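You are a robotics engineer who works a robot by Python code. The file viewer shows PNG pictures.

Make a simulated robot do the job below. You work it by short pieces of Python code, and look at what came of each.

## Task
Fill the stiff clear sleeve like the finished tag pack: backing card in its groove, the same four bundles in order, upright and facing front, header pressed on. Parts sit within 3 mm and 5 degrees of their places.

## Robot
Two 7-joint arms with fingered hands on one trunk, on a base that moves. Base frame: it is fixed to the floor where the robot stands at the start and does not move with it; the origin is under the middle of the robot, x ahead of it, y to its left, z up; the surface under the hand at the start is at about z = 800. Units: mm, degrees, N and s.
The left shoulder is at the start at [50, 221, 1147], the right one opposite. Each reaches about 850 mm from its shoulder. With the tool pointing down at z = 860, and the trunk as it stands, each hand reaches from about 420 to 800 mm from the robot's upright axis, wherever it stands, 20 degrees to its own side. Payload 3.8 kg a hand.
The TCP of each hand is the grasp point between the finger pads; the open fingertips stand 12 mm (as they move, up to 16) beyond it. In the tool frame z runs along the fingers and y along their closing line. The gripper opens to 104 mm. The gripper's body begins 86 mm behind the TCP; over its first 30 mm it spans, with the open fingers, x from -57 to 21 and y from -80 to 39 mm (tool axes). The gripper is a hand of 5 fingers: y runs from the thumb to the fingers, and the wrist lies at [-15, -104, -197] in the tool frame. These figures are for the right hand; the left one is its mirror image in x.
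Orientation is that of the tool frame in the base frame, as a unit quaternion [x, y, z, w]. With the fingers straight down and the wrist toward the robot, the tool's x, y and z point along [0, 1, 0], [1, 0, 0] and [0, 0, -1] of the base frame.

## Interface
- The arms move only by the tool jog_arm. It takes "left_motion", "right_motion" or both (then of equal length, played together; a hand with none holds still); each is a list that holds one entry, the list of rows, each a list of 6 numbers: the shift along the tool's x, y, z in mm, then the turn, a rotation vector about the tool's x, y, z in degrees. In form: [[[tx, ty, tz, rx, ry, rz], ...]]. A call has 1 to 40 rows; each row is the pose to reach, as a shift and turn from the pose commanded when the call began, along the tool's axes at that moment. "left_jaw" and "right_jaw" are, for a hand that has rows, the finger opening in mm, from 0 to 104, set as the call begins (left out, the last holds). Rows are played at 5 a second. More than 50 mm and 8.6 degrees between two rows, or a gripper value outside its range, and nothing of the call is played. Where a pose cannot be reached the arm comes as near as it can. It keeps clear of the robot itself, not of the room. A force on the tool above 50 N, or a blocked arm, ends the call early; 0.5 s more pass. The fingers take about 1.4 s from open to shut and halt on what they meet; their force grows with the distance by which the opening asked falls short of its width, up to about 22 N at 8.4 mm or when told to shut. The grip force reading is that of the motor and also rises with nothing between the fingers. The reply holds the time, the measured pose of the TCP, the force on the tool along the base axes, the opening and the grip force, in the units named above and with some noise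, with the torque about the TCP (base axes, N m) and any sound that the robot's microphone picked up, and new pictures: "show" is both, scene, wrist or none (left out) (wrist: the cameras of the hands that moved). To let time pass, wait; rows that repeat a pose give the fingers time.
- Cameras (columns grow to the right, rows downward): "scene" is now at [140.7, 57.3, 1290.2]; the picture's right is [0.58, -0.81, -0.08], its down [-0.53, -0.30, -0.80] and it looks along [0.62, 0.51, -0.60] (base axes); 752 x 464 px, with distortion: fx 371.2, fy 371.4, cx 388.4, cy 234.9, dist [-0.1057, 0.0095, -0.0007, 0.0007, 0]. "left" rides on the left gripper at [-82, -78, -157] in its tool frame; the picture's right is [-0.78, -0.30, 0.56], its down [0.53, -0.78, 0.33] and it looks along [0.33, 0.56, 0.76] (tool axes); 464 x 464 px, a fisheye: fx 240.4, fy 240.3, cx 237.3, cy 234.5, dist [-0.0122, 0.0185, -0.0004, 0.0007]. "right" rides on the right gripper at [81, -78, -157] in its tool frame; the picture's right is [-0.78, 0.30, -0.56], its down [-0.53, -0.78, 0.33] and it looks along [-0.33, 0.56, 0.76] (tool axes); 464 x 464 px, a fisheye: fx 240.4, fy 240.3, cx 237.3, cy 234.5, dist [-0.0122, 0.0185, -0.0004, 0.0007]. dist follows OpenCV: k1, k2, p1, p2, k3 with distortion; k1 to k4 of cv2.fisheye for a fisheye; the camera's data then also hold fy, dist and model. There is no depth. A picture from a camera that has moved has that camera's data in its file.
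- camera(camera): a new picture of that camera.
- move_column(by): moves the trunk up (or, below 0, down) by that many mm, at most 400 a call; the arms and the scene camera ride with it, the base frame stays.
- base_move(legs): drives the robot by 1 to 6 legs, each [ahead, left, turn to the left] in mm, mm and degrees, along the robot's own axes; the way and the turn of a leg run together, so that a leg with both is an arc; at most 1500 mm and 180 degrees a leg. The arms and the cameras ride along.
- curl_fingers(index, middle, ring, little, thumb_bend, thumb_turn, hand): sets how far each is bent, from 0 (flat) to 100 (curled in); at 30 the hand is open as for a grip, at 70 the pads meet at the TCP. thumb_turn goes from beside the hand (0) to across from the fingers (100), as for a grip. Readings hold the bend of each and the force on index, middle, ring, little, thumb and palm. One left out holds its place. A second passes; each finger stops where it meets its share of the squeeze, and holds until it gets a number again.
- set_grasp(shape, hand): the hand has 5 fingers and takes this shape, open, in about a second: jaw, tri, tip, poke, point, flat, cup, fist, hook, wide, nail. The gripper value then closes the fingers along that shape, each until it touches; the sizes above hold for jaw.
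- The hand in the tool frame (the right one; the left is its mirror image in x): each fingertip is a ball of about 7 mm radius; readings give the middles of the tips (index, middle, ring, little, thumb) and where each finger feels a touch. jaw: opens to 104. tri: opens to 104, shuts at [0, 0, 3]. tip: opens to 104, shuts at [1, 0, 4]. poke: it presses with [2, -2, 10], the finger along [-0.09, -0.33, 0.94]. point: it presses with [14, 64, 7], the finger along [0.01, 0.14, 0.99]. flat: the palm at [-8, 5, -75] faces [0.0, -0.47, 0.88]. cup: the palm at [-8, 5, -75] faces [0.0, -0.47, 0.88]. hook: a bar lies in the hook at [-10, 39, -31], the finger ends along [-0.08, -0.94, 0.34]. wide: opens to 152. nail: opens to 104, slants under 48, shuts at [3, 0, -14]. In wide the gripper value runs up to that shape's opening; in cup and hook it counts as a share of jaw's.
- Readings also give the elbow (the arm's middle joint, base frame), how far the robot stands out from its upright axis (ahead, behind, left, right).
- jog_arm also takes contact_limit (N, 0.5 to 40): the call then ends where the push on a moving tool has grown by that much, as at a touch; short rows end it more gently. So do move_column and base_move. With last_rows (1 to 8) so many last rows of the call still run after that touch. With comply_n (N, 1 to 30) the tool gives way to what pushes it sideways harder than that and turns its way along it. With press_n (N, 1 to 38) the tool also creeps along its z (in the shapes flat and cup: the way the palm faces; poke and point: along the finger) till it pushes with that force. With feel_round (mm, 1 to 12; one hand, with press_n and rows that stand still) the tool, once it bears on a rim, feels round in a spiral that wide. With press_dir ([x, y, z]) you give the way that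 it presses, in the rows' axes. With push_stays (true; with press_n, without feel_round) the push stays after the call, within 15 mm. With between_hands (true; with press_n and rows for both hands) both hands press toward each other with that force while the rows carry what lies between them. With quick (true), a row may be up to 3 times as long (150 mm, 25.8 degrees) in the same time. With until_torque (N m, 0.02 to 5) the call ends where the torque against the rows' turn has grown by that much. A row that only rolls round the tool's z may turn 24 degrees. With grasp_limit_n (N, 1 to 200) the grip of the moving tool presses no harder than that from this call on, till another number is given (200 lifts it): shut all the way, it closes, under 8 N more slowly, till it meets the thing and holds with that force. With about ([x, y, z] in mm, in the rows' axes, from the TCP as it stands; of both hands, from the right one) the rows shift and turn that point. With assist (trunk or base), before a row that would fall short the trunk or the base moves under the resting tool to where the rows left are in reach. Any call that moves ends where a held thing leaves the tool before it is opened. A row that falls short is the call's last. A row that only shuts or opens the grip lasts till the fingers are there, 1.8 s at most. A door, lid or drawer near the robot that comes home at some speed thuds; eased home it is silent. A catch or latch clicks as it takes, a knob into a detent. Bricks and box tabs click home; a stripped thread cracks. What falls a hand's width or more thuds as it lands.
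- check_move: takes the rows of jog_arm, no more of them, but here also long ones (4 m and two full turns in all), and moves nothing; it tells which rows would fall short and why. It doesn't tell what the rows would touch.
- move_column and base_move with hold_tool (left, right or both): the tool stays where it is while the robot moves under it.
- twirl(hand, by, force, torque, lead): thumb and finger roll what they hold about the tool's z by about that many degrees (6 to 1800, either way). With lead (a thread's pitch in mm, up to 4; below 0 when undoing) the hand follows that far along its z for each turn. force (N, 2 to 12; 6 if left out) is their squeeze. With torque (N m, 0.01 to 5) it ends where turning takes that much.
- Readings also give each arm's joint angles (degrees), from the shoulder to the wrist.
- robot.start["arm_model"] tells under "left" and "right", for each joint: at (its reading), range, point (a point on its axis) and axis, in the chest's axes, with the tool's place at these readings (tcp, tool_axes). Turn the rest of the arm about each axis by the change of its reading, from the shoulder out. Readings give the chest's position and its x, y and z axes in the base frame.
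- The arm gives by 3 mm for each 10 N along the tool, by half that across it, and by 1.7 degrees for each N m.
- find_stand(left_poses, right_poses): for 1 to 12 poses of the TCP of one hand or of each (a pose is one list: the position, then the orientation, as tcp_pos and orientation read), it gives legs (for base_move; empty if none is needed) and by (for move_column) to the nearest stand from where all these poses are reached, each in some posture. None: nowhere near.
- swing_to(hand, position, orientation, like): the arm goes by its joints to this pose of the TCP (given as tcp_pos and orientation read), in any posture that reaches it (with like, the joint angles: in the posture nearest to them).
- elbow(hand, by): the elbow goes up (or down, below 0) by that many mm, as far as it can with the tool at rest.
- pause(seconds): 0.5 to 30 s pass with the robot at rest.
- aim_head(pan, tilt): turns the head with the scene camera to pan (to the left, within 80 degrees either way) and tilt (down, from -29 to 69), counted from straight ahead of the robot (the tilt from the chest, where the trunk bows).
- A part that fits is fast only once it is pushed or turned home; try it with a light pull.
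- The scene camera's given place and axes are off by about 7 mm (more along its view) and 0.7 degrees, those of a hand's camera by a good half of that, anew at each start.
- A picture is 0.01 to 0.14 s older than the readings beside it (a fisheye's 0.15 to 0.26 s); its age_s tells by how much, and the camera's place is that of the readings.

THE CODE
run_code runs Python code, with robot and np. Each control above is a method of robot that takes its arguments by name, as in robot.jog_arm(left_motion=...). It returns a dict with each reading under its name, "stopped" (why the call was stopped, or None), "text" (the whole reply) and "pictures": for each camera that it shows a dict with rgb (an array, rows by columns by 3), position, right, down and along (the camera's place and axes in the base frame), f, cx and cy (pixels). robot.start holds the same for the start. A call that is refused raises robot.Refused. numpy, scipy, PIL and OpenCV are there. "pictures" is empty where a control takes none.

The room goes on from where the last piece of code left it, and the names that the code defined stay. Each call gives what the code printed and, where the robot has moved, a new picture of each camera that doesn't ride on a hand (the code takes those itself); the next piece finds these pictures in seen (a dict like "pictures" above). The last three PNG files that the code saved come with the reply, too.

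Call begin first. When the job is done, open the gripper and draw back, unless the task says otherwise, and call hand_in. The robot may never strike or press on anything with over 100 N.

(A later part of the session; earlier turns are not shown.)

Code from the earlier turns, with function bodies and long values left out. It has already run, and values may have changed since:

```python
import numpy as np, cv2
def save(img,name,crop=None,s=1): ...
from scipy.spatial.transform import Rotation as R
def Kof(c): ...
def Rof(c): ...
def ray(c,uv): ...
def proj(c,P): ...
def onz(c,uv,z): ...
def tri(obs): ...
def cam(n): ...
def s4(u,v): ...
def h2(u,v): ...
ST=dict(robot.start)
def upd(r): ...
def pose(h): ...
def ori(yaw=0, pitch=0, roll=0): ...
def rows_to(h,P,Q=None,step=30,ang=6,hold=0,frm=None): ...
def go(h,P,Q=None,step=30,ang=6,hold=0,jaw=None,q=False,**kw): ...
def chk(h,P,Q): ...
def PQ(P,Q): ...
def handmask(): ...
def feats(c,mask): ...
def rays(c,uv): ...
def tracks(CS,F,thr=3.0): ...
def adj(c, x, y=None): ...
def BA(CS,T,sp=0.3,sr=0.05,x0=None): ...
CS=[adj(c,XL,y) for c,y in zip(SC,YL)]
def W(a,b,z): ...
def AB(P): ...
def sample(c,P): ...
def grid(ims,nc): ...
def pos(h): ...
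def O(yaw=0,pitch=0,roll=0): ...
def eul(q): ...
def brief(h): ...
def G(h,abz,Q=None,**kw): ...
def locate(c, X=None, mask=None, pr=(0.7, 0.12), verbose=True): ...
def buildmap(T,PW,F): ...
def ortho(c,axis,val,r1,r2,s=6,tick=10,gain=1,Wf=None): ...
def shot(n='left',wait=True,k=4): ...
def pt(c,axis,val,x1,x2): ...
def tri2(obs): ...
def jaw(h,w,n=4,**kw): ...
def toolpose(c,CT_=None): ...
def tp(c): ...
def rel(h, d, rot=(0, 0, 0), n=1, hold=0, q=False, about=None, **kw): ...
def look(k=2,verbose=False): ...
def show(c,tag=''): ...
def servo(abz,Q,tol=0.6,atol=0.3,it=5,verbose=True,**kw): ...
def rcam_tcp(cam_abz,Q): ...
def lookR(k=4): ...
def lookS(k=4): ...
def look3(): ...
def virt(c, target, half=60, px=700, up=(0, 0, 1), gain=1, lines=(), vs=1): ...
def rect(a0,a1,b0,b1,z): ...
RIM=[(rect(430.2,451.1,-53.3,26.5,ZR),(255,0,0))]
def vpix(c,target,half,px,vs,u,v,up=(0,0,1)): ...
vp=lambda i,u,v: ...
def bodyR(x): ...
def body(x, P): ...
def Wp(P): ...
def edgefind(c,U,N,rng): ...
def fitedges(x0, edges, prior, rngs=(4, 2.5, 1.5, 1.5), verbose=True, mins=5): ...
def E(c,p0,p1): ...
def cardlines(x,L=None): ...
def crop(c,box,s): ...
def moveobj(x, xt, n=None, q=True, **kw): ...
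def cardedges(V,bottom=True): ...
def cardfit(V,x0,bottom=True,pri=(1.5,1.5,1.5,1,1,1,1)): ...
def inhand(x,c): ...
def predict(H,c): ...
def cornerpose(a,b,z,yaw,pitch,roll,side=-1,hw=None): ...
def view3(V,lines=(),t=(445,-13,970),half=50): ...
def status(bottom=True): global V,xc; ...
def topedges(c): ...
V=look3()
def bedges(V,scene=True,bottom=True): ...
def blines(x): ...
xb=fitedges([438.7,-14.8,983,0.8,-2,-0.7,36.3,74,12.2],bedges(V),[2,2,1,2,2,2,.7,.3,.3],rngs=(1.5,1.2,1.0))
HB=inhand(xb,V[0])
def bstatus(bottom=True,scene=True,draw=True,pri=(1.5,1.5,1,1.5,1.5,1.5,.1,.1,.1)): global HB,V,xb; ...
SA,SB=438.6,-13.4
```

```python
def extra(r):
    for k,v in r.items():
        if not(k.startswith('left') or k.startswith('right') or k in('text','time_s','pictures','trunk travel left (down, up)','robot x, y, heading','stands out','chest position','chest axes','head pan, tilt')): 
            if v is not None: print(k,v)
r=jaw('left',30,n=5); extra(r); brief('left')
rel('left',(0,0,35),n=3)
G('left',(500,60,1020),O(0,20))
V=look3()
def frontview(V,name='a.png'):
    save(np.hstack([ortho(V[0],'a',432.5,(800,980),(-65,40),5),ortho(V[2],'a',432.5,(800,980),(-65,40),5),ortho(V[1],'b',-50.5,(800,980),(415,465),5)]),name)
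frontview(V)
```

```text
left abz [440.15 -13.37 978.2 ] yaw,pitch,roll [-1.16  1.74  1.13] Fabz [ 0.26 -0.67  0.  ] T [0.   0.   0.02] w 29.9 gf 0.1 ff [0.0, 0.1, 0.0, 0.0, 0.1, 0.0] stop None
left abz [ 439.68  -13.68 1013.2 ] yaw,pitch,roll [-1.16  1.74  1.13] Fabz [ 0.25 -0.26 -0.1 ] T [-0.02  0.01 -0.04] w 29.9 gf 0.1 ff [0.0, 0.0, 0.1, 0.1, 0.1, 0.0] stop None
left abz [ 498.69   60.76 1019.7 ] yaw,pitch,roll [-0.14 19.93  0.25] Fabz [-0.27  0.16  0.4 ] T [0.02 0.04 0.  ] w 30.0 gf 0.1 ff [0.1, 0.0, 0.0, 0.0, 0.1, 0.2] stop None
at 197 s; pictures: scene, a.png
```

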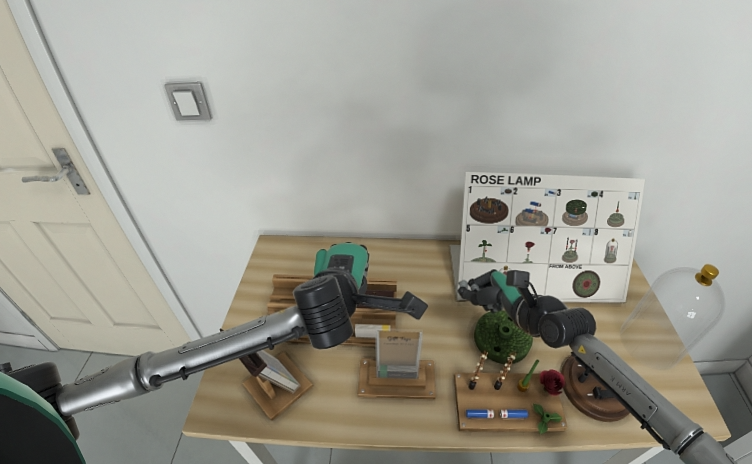

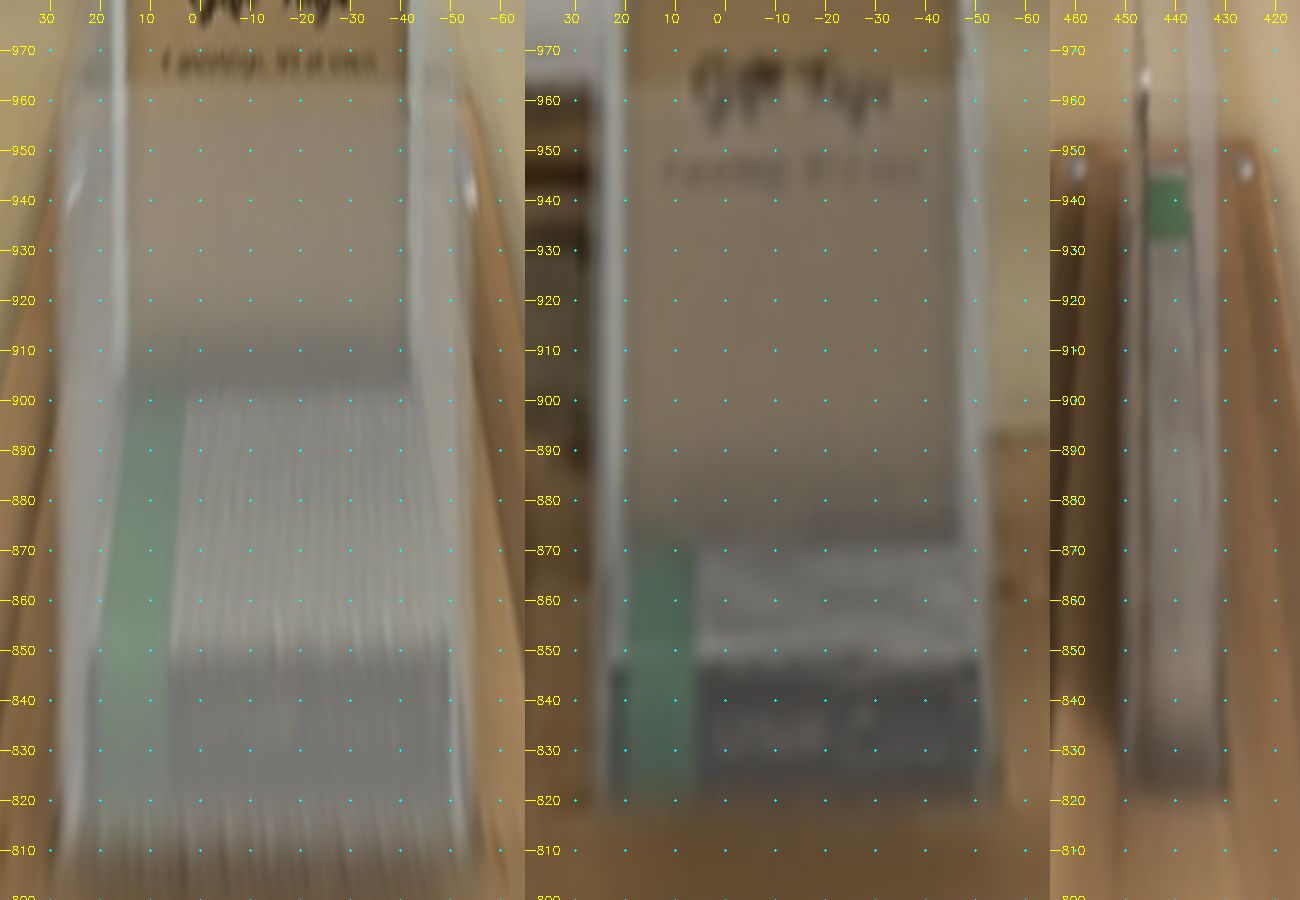

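```python
AM=robot.start['arm_model']
def fk(h,q):
    m=AM[h]; Rm=np.eye(3); t=np.zeros(3); pts=[]
    for i in range(7):
        p0=np.array(m['point'][i]); pts.append(Rm@p0+t)
        Ri=R.from_rotvec(np.array(m['axis'][i])*np.radians(q[i]-m['at'][i])).as_matrix()
        t=Rm@(p0-Ri@p0)+t; Rm=Rm@Ri
    C=np.array(ST['chest axes']).T; cp=np.array(ST['chest position'])
    return C@(Rm@np.array(m['tcp'])+t)+cp, C@Rm@np.array(m['tool_axes']).T, np.array(pts)@C.T+cp
p_,M_,pts=fk('left',ST['left_joint angles']); print(p_,ST['left_tcp_pos'],AB(pts))
for spot in [(560,-70),(600,-60),(600,325),(520,330),(480,110)]:
    for y1 in (-135,-110,-90):
        P=W(*spot,830)
        r=robot.find_stand(left_poses=[PQ(P,O(y1)),PQ(P,O(y1+180))]); print(spot,y1,r['text'].replace('\n',' '))
for spot in [(560,-70),(600,-60)]:
    P=W(*spot,830)
    for y1 in (-110,-90,-70):
        r=robot.find_stand(left_poses=[PQ(P,O(y1))],right_poses=[PQ(P,O(y1+180)),PQ(W(533,40,838),O())]); print('2h',spot,y1,r['text'].replace('\n',' '))
```

```text
[ 473.55  166.12 1020.9 ] [474.2, 165.4, 1020.1] [[  41.89  147.05 1365.2 ]
 [  56.59  214.47 1365.18]
 [  90.68  268.23 1304.94]
 [ 189.38  372.6  1156.57]
 [ 248.5   281.55 1146.46]
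 [ 332.64   76.27 1170.69]
 [ 378.73   76.33 1140.66]]
(560, -70) -135 legs: [[75.0, 0.0, 0.0]] by: -300.0
(560, -70) -110 legs: [] by: -400.0
(560, -70) -90 legs: [[75.0, 0.0, 0.0]] by: -300.0
(600, -60) -135 legs: [[150.0, -75.0, 0.0]] by: -200.0
(600, -60) -110 legs: [[75.0, 0.0, 0.0]] by: -300.0
(600, -60) -90 legs: [[75.0, -75.0, 0.0]] by: -300.0
(600, 325) -135 legs: [[75.0, 75.0, 0.0]] by: -300.0
(600, 325) -110 legs: [[75.0, 75.0, 0.0]] by: -300.0
(600, 325) -90 legs: [[75.0, 75.0, 0.0]] by: -200.0
(520, 330) -135 legs: [[75.0, 0.0, 0.0]] by: -200.0
(520, 330) -110 legs: [] by: -300.0
(520, 330) -90 legs: [] by: -300.0
(480, 110) -135 legs: [] by: -200.0
(480, 110) -110 legs: [] by: -200.0
(480, 110) -90 legs: [] by: -100.0
2h (560, -70) -110 legs: [[75.0, 0.0, 0.0]] by: -200.0
2h (560, -70) -90 legs: [[75.0, 0.0, 0.0]] by: -300.0
2h (560, -70) -70 legs: [[75.0, 75.0, 0.0]] by: -300.0
2h (600, -60) -110 legs: [[75.0, 0.0, 0.0]] by: -300.0
2h (600, -60) -90 legs: [[75.0, 75.0, 0.0]] by: -300.0
2h (600, -60) -70 legs: [[150.0, 0.0, 0.0]] by: -300.0
at 197 s; pictures: scene
```

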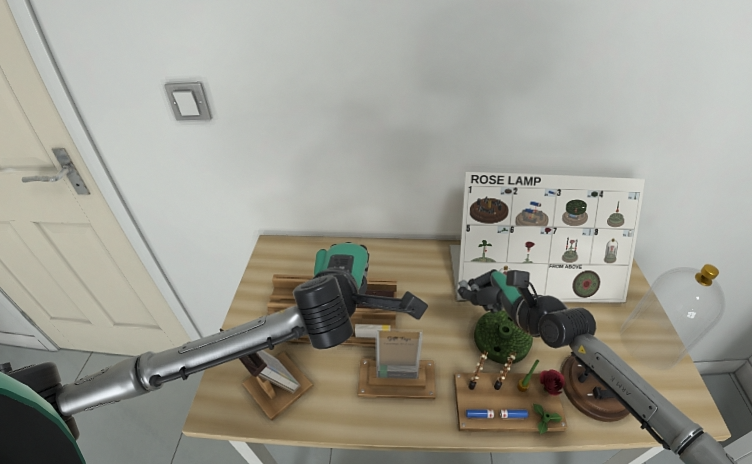

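```python
RHOME=((535.4,-128.7,943.6),O(-15,0,48))
for P,Q in [((520,-200,1030),O(-15,0,45)),((440,-340,1200),O(-10,0,25))]:
    t=chk('right',W(*P),Q); print(t.split('\n')[0]); G('right',P,Q)
r=upd(robot.set_grasp(shape='tip',hand='left')); print(ST['left_fingertips'])
jaw('left',84); print(ST['left_gripper_width'],ST['left_fingertips'])
for P,Q in [((533,40,960),O(-45)),((533,40,940),O(-90)),((533,40,838),O(-90)),((600,-80,830),O(20)),((600,-80,830),O(-70)),((590,-80,830),O(30)),((590,-80,830),O(-60))]:
    print(P,eul(Q),chk('left',W(*P),Q).split('\n')[0])
```

```text
every row is in reach
right abz [ 521.74 -202.49 1029.5 ] yaw,pitch,roll [-14.41   0.62  44.83] Fabz [-0.42  0.4  -0.2 ] T [ 0.01 -0.02  0.01] w 95.8 gf 0.0 ff [0.0, 0.1, 0.0, 0.0, 0.0, 0.0] stop None
every row is in reach
right abz [ 439.34 -338.67 1202.6 ] yaw,pitch,roll [-10.25  -0.13  25.07] Fabz [-1.35  0.4   0.5 ] T [-0.01  0.    0.03] w 95.8 gf 0.2 ff [0.0, 0.1, 0.1, 0.0, 0.1, 0.1] stop None
[[-0.6, 56.2, 2.4], [9.2, -3.4, -43.4], [24.9, -6.2, -55.2], [35.5, -9.4, -61.6], [0.2, -57.8, 2.1]]
83.9 [[-0.4, 44.6, 6.2], [9.2, -3.5, -50.8], [25.1, -6.5, -58.8], [36.2, -8.3, -65.1], [-0.3, -40.2, 4.3]]
(533, 40, 960) [-45.  -0.   0.] every row is in reach
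(533, 40, 940) [-90.  -0.   0.] every row is in reach
(533, 40, 838) [-90.  -0.   0.] every row is in reach
(600, -80, 830) [20. -0.  0.] left hand would fall short: row 6 (row 6: the arm is stretched; short by 16.0 mm and 2.0 degrees; the last pose is in reach with the trunk moved by -150.0 mm; with assist the robot looks for a place from which the rows are in reach)
(600, -80, 830) [-70.  -0.   0.] left hand would fall short: row 9 (row 9: the arm is stretched; short by 19.0 mm and 5.0 degrees; the last pose is in reach with the trunk moved by -150.0 mm; with assist the robot looks for a place from which the rows are in reach)
(590, -80, 830) [30. -0.  0.] left hand would fall short: row 6 (row 6: the arm is stretched; short by 20.0 mm and 3.0 degrees; the last pose is in reach with the trunk moved by -150.0 mm; with assist the robot looks for a place from which the rows are in reach)
(590, -80, 830) [-60.  -0.   0.] left hand would fall short: row 8 (row 8: the arm is stretched; short by 5.0 mm and 1.0 degrees; the last pose is in reach with the trunk moved by -100.0 mm; with assist the robot looks for a place from which the rows are in reach)
at 203 s; pictures: scene
```

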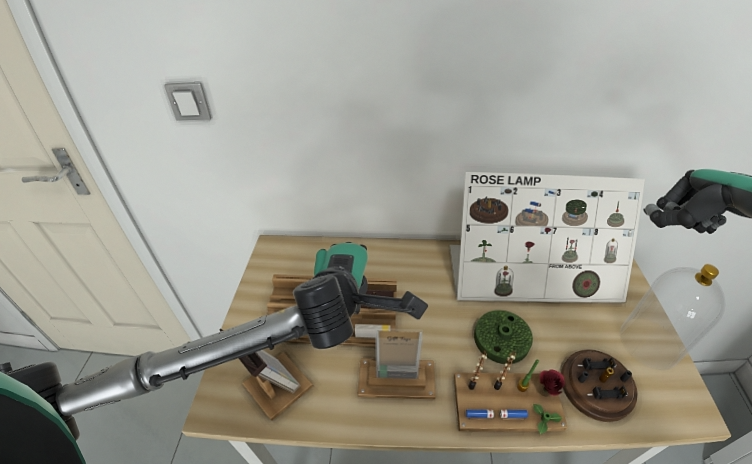

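```python
G('left',(533,60,1020),O(-45))
r=upd(robot.move_column(by=-150,hold_tool='both')); brief('left'); brief('right'); print(ST['chest position'],AB(ST['left_elbow']),AB(ST['right_elbow']))
for P,Q in [((533,40,940),O(-90)),((533,40,838),O(-90)),((600,-80,830),O(20)),((600,-80,830),O(-70)),((600,-80,920),O(20)),((600,-80,920),O(-70))]:
    print(P,eul(Q),chk('left',W(*P),Q).split('\n')[0])
print(ST['left_fingertips'])
```

```text
left abz [ 533.01   58.09 1021.  ] yaw,pitch,roll [-44.66   0.1   -0.06] Fabz [-0.47 -1.23 -0.5 ] T [ 0.01 -0.01 -0.01] w 83.4 gf 0.2 ff [0.0, 0.0, 0.1, 0.1, 0.0, 0.0] stop None
left abz [ 531.74   59.79 1021.4 ] yaw,pitch,roll [-44.66   0.2   -0.11] Fabz [-0.13 -0.59  0.5 ] T [0.02 0.04 0.01] w 83.4 gf 0.2 ff [0.0, 0.1, 0.0, 0.0, 0.0, 0.0] stop None
right abz [ 441.28 -337.76 1203.  ] yaw,pitch,roll [-10.36  -0.23  25.17] Fabz [ 0.15 -0.24 -0.5 ] T [0.01 0.01 0.01] w 95.8 gf 0.1 ff [0.0, 0.0, 0.0, 0.1, 0.1, 0.0] stop None
[-7.9, 0.0, 1216.4] [ 283.38  398.89 1119.5 ] [  69.64 -501.14 1174.1 ]
(533, 40, 940) [-90.  -0.   0.] every row is in reach
(533, 40, 838) [-90.  -0.   0.] every row is in reach
(600, -80, 830) [20. -0.  0.] every row is in reach
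(600, -80, 830) [-70.  -0.   0.] every row is in reach
(600, -80, 920) [20. -0.  0.] every row is in reach
(600, -80, 920) [-70.  -0.   0.] every row is in reach
[[-0.1, 48.6, 4.2], [9.6, -4.1, -46.7], [25.1, -6.6, -56.4], [36.2, -7.8, -62.5], [-0.1, -49.8, 3.0]]
at 208 s; pictures: scene
```

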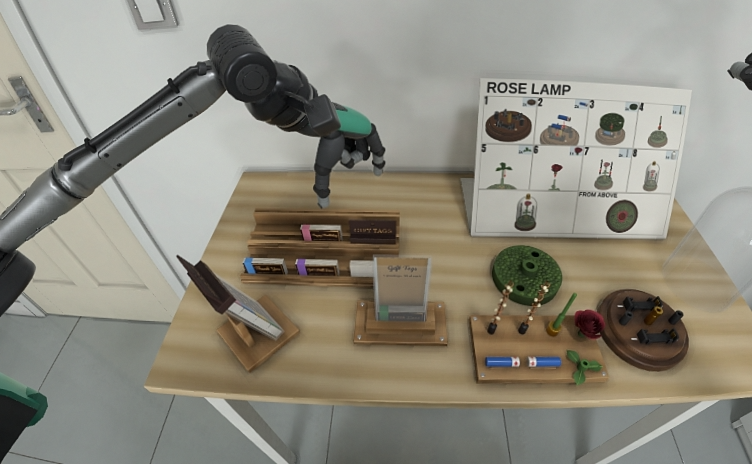

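```python
print(tri2([(CS[3],h2(599,754)),(CS[4],h2(493,729))]),tri2([(CS[1],h2(616,751)),(CS[0],h2(733,733)),(CS[2],h2(600,747))]))
def slab(c0,c1,c2,c3,th=(0,),n=14):
    c0,c1,c2,c3=map(np.array,(c0,c1,c2,c3)); u=np.linspace(0,1,n)[:,None,None]; v=np.linspace(0,1,2*n)[None,:,None]
    P=((c0*(1-u)+c1*u)*(1-v)+(c3*(1-u)+c2*u)*v).reshape(-1,3); nn=np.cross(c1-c0,c3-c0); nn=nn/np.linalg.norm(nn)
    return np.vstack([P+nn*t for t in th])
OB={'sample':np.vstack([slab((416,278,997),(356,219,997),(410,165,812),(470,225,812)),slab((426,268,962),(366,209,962),(410,165,812),(470,225,812),th=(-14,14))]),
    'sleeve':slab((440.6,27,964),(440.6,-54,964),(440.6,-54,810),(440.6,27,810),th=(-11,11)),
    'header':slab((598,82,888),(598,-3,888),(598,-3,835),(598,82,835)),
    'poster':slab((789,-152,1066),(789,-560,1066),(647,-560,800),(647,-157,800))}
def segd(P,A,B):
    t=((P-A)@(B-A)/((B-A)@(B-A))).clip(0,1); return np.linalg.norm(P-(A+t[:,None]*(B-A)),axis=1).min()
def caps(h,p,q,elb=None,sh=None):
    s=1 if h=='left' else -1; T=lambda v:AB(p+q.apply(np.array(v,float)*[s,1,1]))
    C={'flange':(T([15,-60,-153]),T([15,-80,-173]),42),'palm':(T([17,-25,-118]),T([17,0,-95]),42),'j6':(T([15,-104,-197]),T([15,-143,-236]),50),
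       'cam':(T([-80,-78,-160]),T([-85,-88,-175]),24),'stalk':(T([-85,-88,-175]),T([0,-110,-205]),14)}
    if elb is not None: C['fore']=(T([15,-143,-236]),AB(elb),30); C['elbow']=(AB(elb),AB(elb)+1,65)
    return C
def clear(h='left',P=None,Q=None,thr=60):
    if P is None: p,q=pose(h); C=caps(h,p,q,ST[h+'_elbow'])
    else: C=caps(h,W(*P),Q)
    o={f'{k}-{n}':round(segd(O_,A_,B_)-r_) for k,(A_,B_,r_) in C.items() for n,O_ in OB.items()}
    print('clear',{k:v for k,v in o.items() if v<thr}); return min(o.values())
for P,Q in [((533,40,838),O(-90)),((533,40,838),O(0)),((600,-80,830),O(20)),((600,-80,830),O(-70)),((534,233,838),O(0)),((534,233,838),O(0,0,-30)),((534,233,838),O(-90))]:
    print(P,eul(Q)); clear('left',P,Q)
r=upd(robot.elbow(hand='left',by=80)); print(AB(ST['left_elbow']),ST['left_joint angles'])
G('left',(533,39,940),O(-90.4)); print(AB(ST['left_elbow']),ST['left_joint angles']); clear()
c=look(4,True); show(c); save(c,'a.png',None,2)
```

```text
(array([410.56, 170.88, 822.12]), [[0.0, -0.0], [-0.0, 0.0]]) (array([459.71, 233.4 , 808.08]), [[0.1, 0.3], [-0.0, -0.4], [-0.1, 0.0]])
(533, 40, 838) [-90.  -0.   0.]
clear {'palm-sleeve': 57, 'palm-header': 24}
(533, 40, 838) [-0. -0.  0.]
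clear {'flange-sleeve': 2, 'palm-sleeve': 22, 'palm-header': 37, 'j6-sleeve': 26, 'cam-sleeve': 10, 'stalk-sleeve': 36}
(600, -80, 830) [20. -0.  0.]
clear {'flange-sleeve': 46, 'palm-header': 29, 'j6-sleeve': 41}
(600, -80, 830) [-70.  -0.   0.]
clear {'flange-header': 54, 'palm-header': 35, 'cam-sleeve': 29, 'stalk-sleeve': 42}
(534, 233, 838) [-0. -0.  0.]
clear {'flange-sample': 4, 'palm-sample': 26, 'j6-sample': -1, 'stalk-sample': 45}
(534, 233, 838) [  0.   0. -30.]
clear {'flange-sample': 26, 'palm-sample': 44, 'j6-sample': 18, 'cam-sample': 31, 'stalk-sample': 21}
(534, 233, 838) [-90.  -0.   0.]
clear {'cam-sample': 26, 'stalk-sample': 43}
[ 285.96  418.69 1197.4 ] [88.0, 63.2, -81.2, 112.7, 76.6, -58.4, 19.8]
left abz [531.94  39.08 940.7 ] yaw,pitch,roll [-90.71  -0.11   0.01] Fabz [-0.1   0.94  0.4 ] T [-0.01  0.   -0.01] w 83.4 gf 0.0 ff [0.0, 0.1, 0.0, 0.0, 0.1, 0.1] stop None
[ 316.86  375.93 1155.8 ] [78.3, 52.2, -79.7, 90.7, 106.6, -60.4, -48.2]
clear {}
locate n 87 med 0.22 y [-0.1  -0.7  -0.34 -0.11 -0.14  0.12]
 cam [532.36  37.68 940.65] [-90.46  -0.03   0.35] | tcp [531.54  39.16 940.8 ] [-90.59  -0.11   0.01]
at 212 s; pictures: scene, a.png
```

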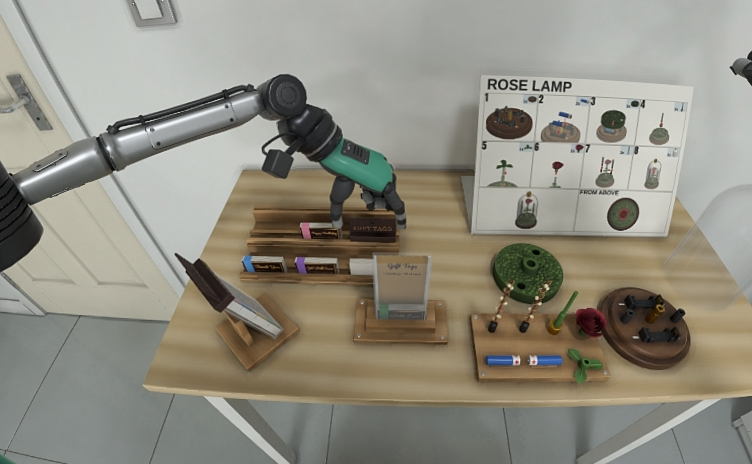

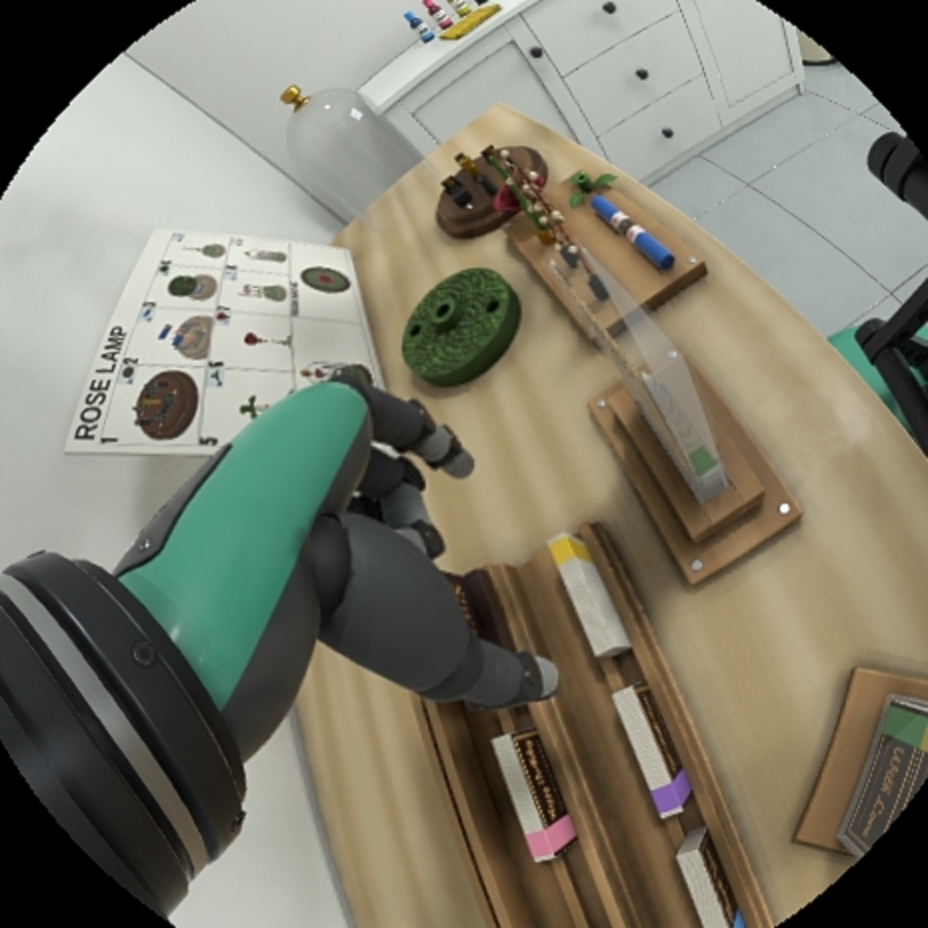

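```python
G('left',(533.3,38.5,890),O(-90.4),step=12,contact_limit=3); clear()
c=servo((533.4,38.3,860),O(-90.4),contact_limit=3,it=3); clear(); print(AB(ST['left_elbow']),ST['left_fingertips'])
save(c,'a.png',(150,170,400,420),4)
```

```text
left abz [532.69  38.3  889.8 ] yaw,pitch,roll [-90.59  -0.11   0.01] Fabz [ 0.15 -0.24 -0.3 ] T [ 0.    0.   -0.03] w 83.4 gf 0.0 ff [0.0, 0.0, 0.0, 0.0, 0.0, 0.1] stop None
clear {'palm-sleeve': 59}
servo 3 cam [533.31  37.78 859.25] [-90.47   0.46  -0.36] | tcp [533.48  37.72 857.6 ] [-90.48   0.43  -0.28]
clear {'palm-sleeve': 58, 'palm-header': 38}
[ 314.31  364.71 1123.2 ] [[-0.1, 48.6, 4.2], [9.6, -4.1, -46.7], [25.1, -6.6, -56.4], [36.2, -7.8, -62.5], [-0.1, -49.8, 3.0]]
at 219 s; pictures: scene, a.png
```

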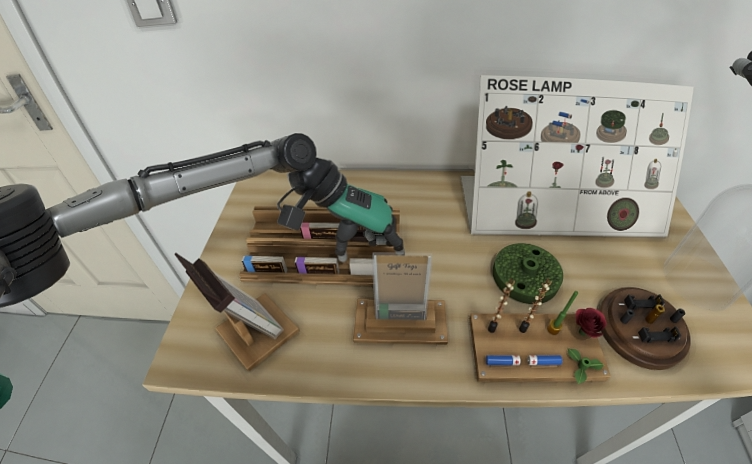

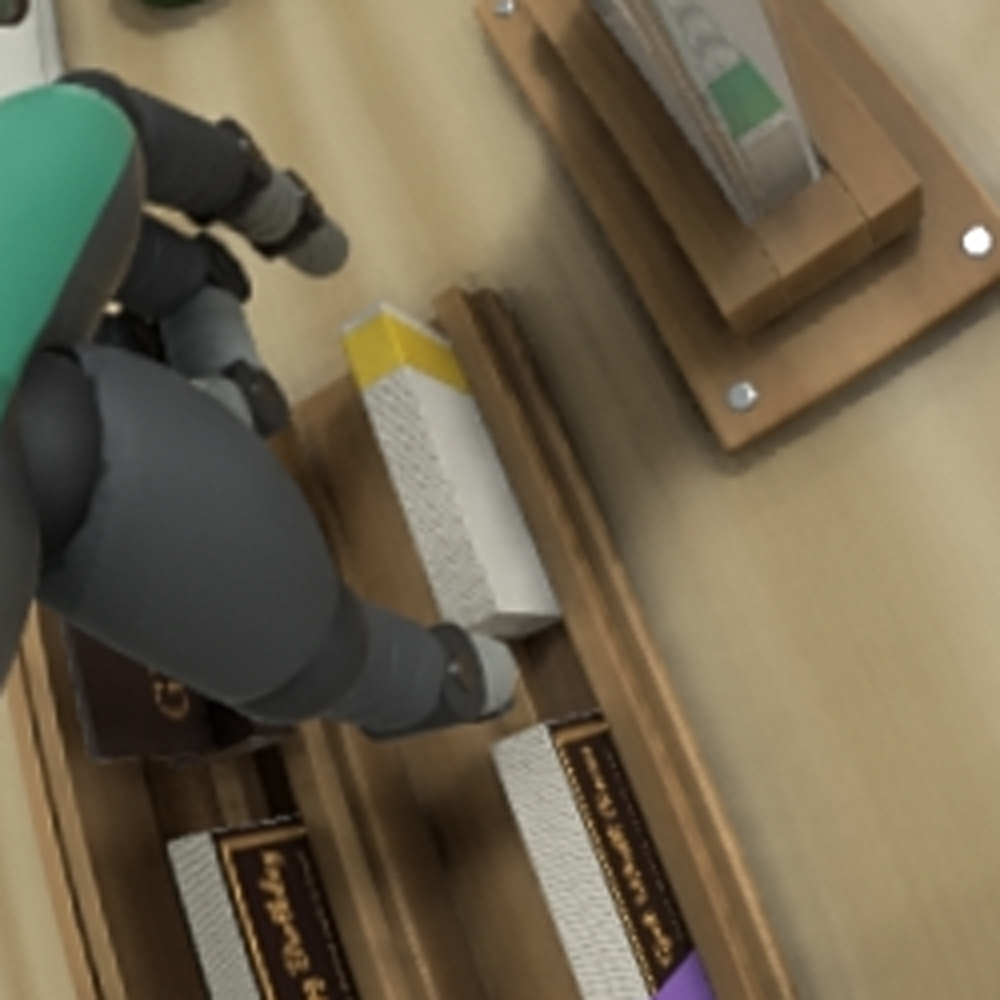

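```python
r=rel('left',(0,0,-20),n=8,contact_limit=2)
c=look(4,True); show(c); clear(); print(ST['left_fingertips'],ST['left_touch'] if 'left_touch' in r else None)
save(c,'a.png',(150,170,400,420),4)
```

```text
left abz [532.97  38.65 839.1 ] yaw,pitch,roll [-90.48   0.43  -0.28] Fabz [ 0.05 -0.73 -0.2 ] T [-0.01  0.01  0.  ] w 83.4 gf 0.2 ff [0.0, 0.0, 0.1, 0.1, 0.0, 0.0] stop None
locate n 65 med 0.26 y [ 1.23 -0.84  0.83 -0.12 -0.28  0.09]
 cam [532.94  38.29 838.43] [-90.36   0.49  -0.11] | tcp [532.97  38.65 839.  ] [-90.48   0.43  -0.28]
clear {'palm-sleeve': 58, 'palm-header': 24}
[[-0.1, 48.6, 4.2], [9.6, -4.1, -46.7], [25.1, -6.6, -56.4], [36.2, -7.8, -62.5], [-0.1, -49.8, 3.0]] None
at 222 s; pictures: scene, a.png
```

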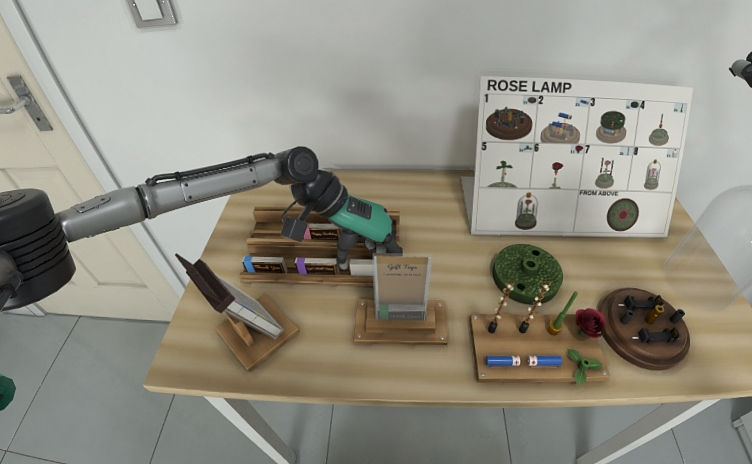

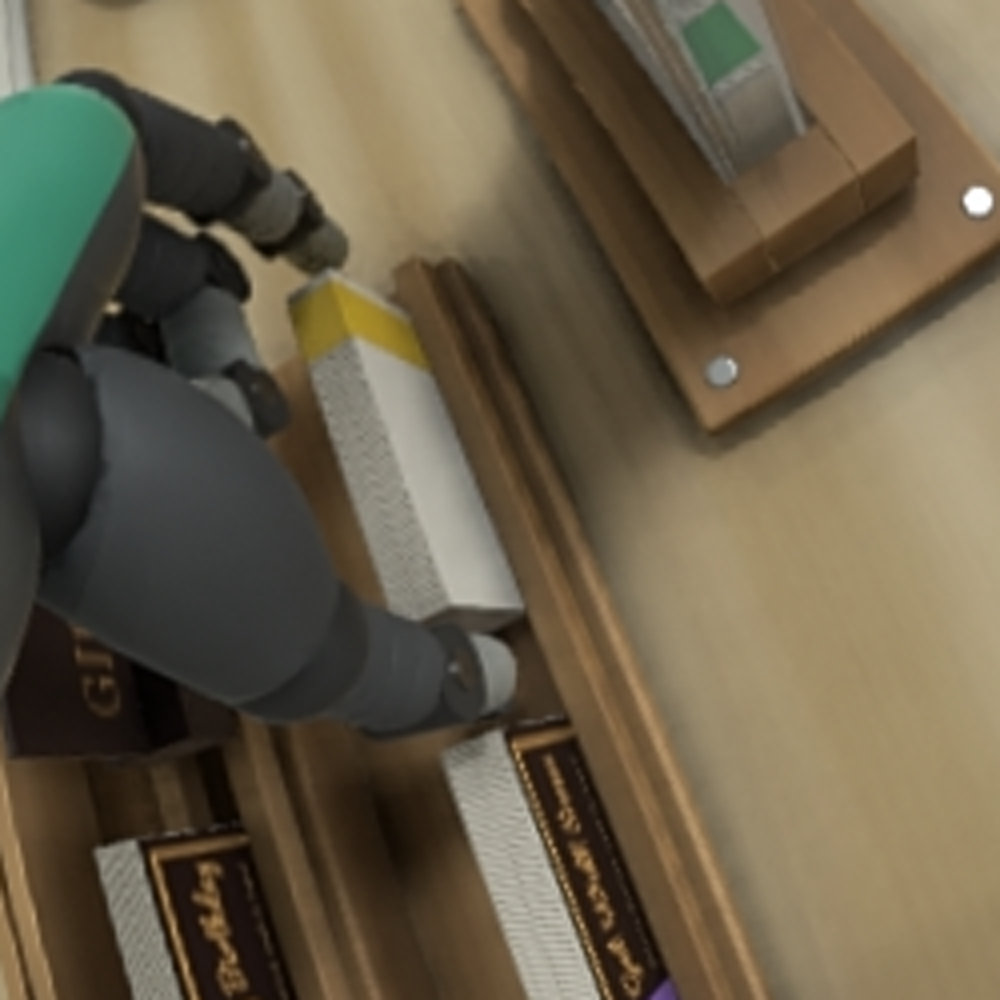

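```python
rel('left',(0.4,1.0,-0.5),q=True)
r=jaw('left',55,n=8,grasp_limit_n=6); brief('left'); print(ST['left_fingertips'],ST.get('left_touch'))
c=look(4); show(c); Y0=c
r=rel('left',(0,0,8),n=3,contact_limit=3)
c=look(4); show(c)
save(np.hstack([crop(Y0,(190,200,330,380),5),crop(c,(190,200,330,380),5)]),'a.png')
```

```text
left abz [532.65  40.46 839.4 ] yaw,pitch,roll [-90.48   0.43  -0.28] Fabz [0.22 0.06 0.5 ] T [-0.04  0.02  0.  ] w 71.8 gf 5.8 ff [5.1, 0.0, 0.0, 0.0, 4.9, 0.0] stop None
[[-0.4, 40.0, 3.9], [8.8, -2.1, -58.8], [24.9, -5.1, -65.3], [37.1, -5.5, -70.8], [0.3, -42.1, 2.3]] [[0.4, 35.3, 3.9], None, None, None, [-0.4, -37.9, 3.5]]
 cam [533.07  39.55 838.43] [-90.33   0.44  -0.18] | tcp [532.65  40.46 839.5 ] [-90.48   0.43  -0.28]
left abz [532.07  40.17 846.6 ] yaw,pitch,roll [-90.48   0.41  -0.5 ] Fabz [-0.45  0.3  -0.1 ] T [-0.04  0.01 -0.03] w 71.8 gf 6.5 ff [5.1, 0.0, 0.0, 0.1, 5.0, 0.1] stop None
 cam [533.67  39.72 847.25] [-90.37   0.28  -0.14] | tcp [532.03  39.98 846.6 ] [-90.48   0.31  -0.38]
at 226 s; pictures: scene, a.png
```

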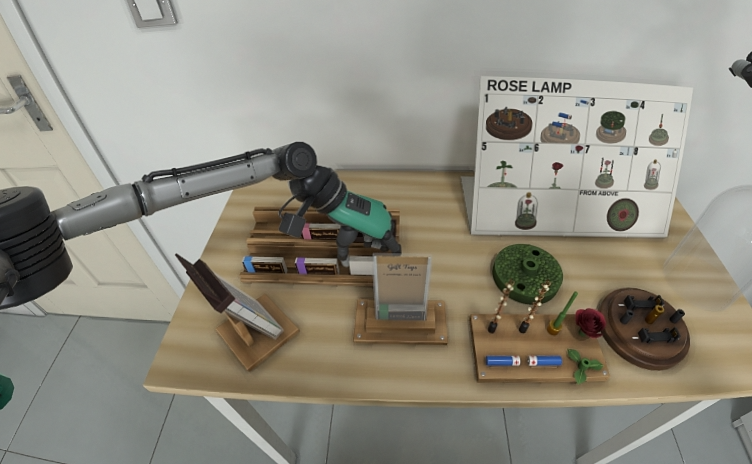

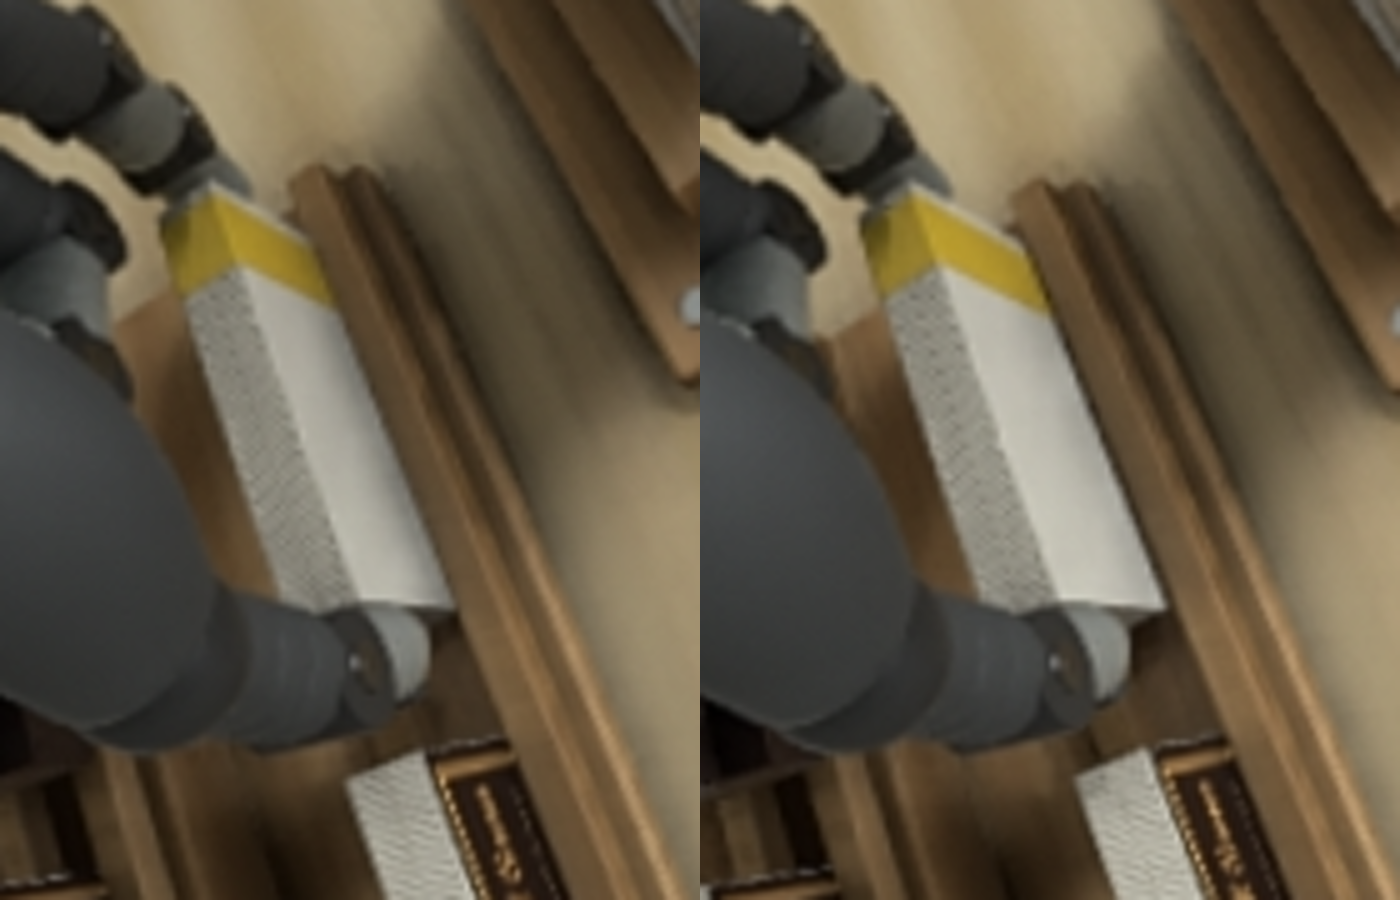

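```python
rel('left',(0,0,25),n=4,contact_limit=3)
G('left',(535,40,950),O(-90),step=12)
for P,Q in [((570,-20,955),O(-40)),((600,-80,940),O(20))]:
    t=chk('left',W(*P),Q).split('\n')[0]; print(t)
    if not t.startswith('every'): break
    G('left',P,Q,step=15,ang=4); clear(); print(AB(ST['left_elbow']),ST['left_joint angles'])
c=look(4,True); show(c); Y1=c
save(np.hstack([crop(Y0,(190,200,330,380),5),crop(c,(190,200,330,380),5)]),'a.png')
```

```text
left abz [533.95  40.79 871.9 ] yaw,pitch,roll [-90.48   0.31  -0.38] Fabz [-1.01 -0.39 -0.1 ] T [-0.02 -0.01  0.  ] w 69.4 gf 7.0 ff [5.0, 0.1, 0.1, 0.0, 5.0, 0.0] stop None
left abz [533.97  38.53 948.2 ] yaw,pitch,roll [-90.13  -0.22   0.14] Fabz [-0.14 -0.17 -0.3 ] T [ 0.    0.01 -0.02] w 74.1 gf 5.8 ff [4.8, 0.0, 0.0, 0.0, 4.6, 0.0] stop None
every row is in reach
left abz [571.58 -19.92 956.5 ] yaw,pitch,roll [-40.04   0.26  -0.02] Fabz [ 0.2   0.47 -0.1 ] T [-0.02  0.01 -0.01] w 74.1 gf 5.9 ff [4.6, 0.0, 0.0, 0.0, 4.7, 0.0] stop None
clear {}
[ 336.7   344.89 1170.5 ] [84.1, 45.6, -86.1, 98.7, 63.7, -54.5, 31.7]
every row is in reach
left abz [597.02 -78.79 941.3 ] yaw,pitch,roll [19.9  -0.04 -0.16] Fabz [-1.01 -0.39 -1.  ] T [-0.01  0.    0.  ] w 74.1 gf 5.8 ff [4.6, 0.1, 0.1, 0.2, 4.7, 0.0] stop None
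clear {}
[ 368.83  201.66 1160.4 ] [84.1, 16.9, -87.9, 77.1, 43.7, -88.8, 93.9]
locate n 72 med 0.37 y [-1.69 -1.08 -0.38 -0.15  0.   -0.06]
 cam [597.75 -78.48 940.94] [19.99 -0.12 -0.17] | tcp [597.55 -78.7  940.9 ] [19.8  -0.04 -0.16]
at 237 s; pictures: scene, a.png
```

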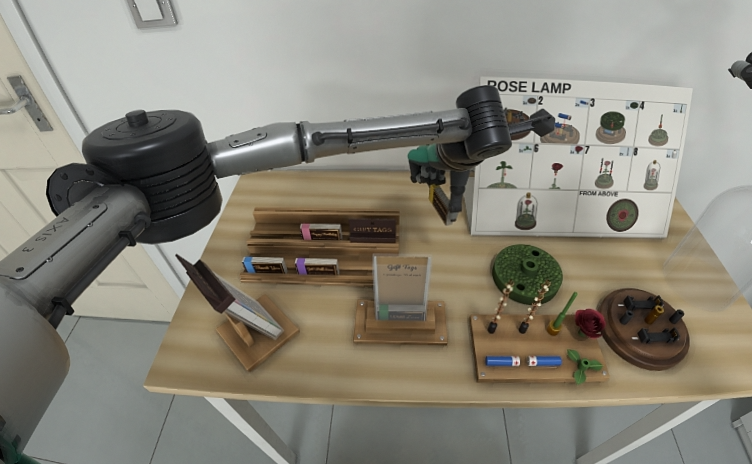

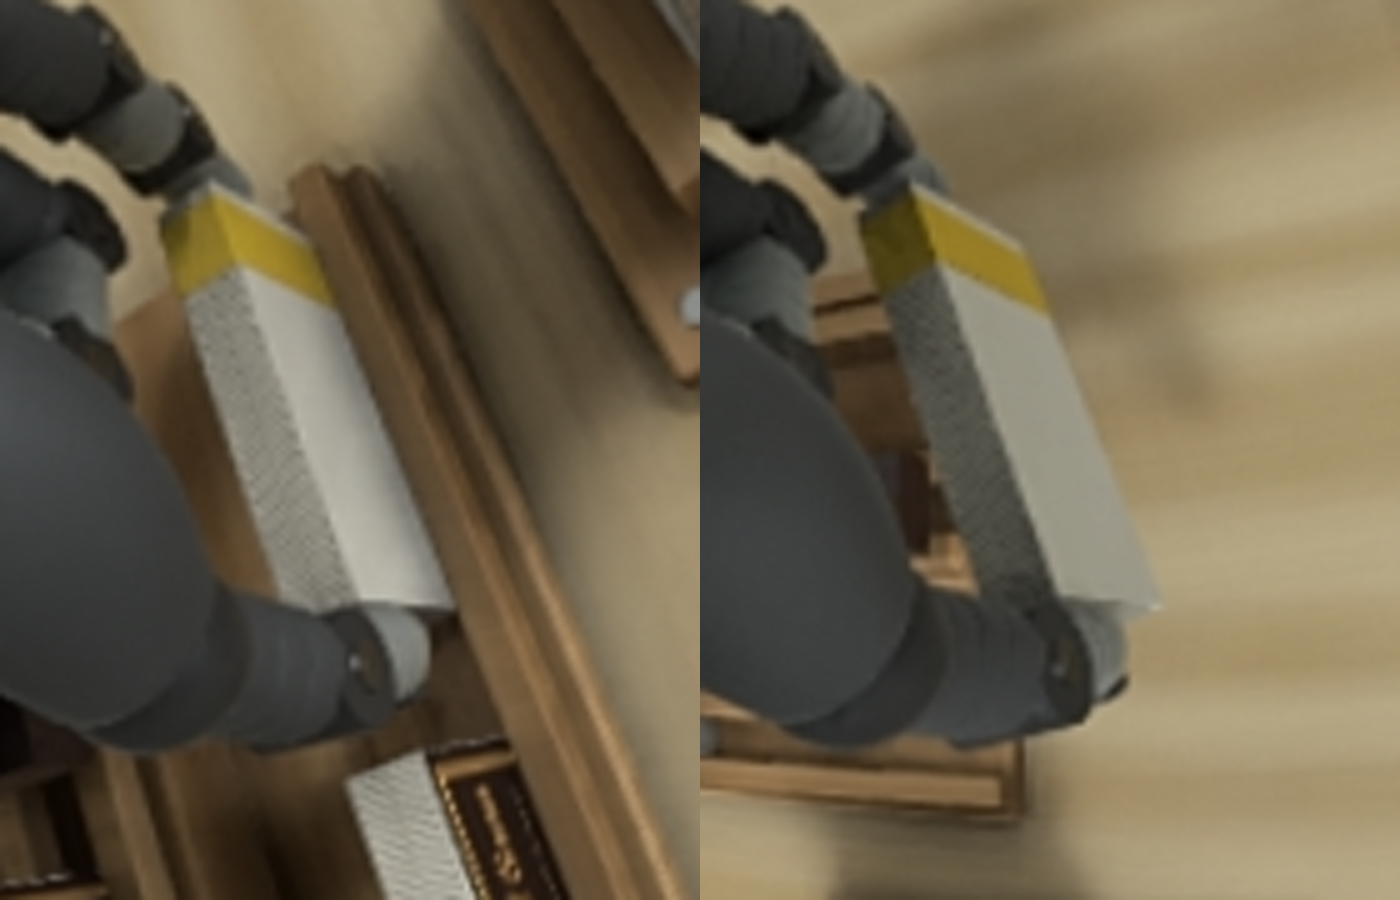

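```python
G('left',(598,-80,885),O(20),step=12,contact_limit=4); clear(); print(AB(ST['left_elbow']))
G('left',(598,-80,840),O(20),step=10,contact_limit=3); m_=clear(); print(AB(ST['left_elbow']))
c=look(2); show(c)
if m_>15:
    r=rel('left',(0,0,-12),n=12,contact_limit=1.5)
    upd(robot.pause(seconds=0.6)); print(ST['left_mean force'])
c=look(4,True); show(c)
save(np.hstack([crop(Y0,(190,200,330,380),5),crop(c,(190,200,330,380),5)]),'a.png')
```

```text
left abz [599.81 -78.68 882.1 ] yaw,pitch,roll [20.21 -0.1  -0.06] Fabz [-0.2   0.04 -0.4 ] T [ 0.03 -0.03  0.03] w 74.1 gf 6.0 ff [4.7, 0.1, 0.0, 0.1, 4.7, 0.0] stop None
clear {}
[ 360.43  195.09 1133.2 ]
left abz [597.72 -81.2  842.8 ] yaw,pitch,roll [20.21  0.04  0.41] Fabz [ 0.3   0.45 -0.2 ] T [ 0.01 -0.01  0.02] w 74.1 gf 6.2 ff [4.6, 0.0, 0.0, 0.0, 4.6, 0.0] stop None
clear {'flange-sleeve': 52, 'palm-header': 39, 'j6-sleeve': 51, 'elbow-sample': 58}
[ 353.37  185.68 1114.9 ]
 cam [597.36 -82.17 842.56] [20.52  0.16  0.21] | tcp [597.46 -81.45 843.3 ] [20.21  0.04  0.41]
left abz [596.9  -81.22 829.6 ] yaw,pitch,roll [20.21  0.09  0.31] Fabz [ 0.29 -0.06  1.6 ] T [ 0.   -0.03  0.02] w 74.1 gf 5.4 ff [4.8, 0.1, 0.0, 0.0, 4.9, 0.0] stop stopped in row 12 (left hand): the force on the tool changed by as much as was asked; the commanded pose now lies on the row's line, as far along as the tool got
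[-0.34, 0.19, 1.34]
locate n 17 med 0.34 y [-0.93 -0.23 -0.55  0.3   0.03  0.04]
 cam [597.46 -81.25 830.56] [20.16  0.37  0.19] | tcp [596.92 -81.12 829.6 ] [20.21  0.09  0.31]
at 247 s; pictures: scene, a.png
```

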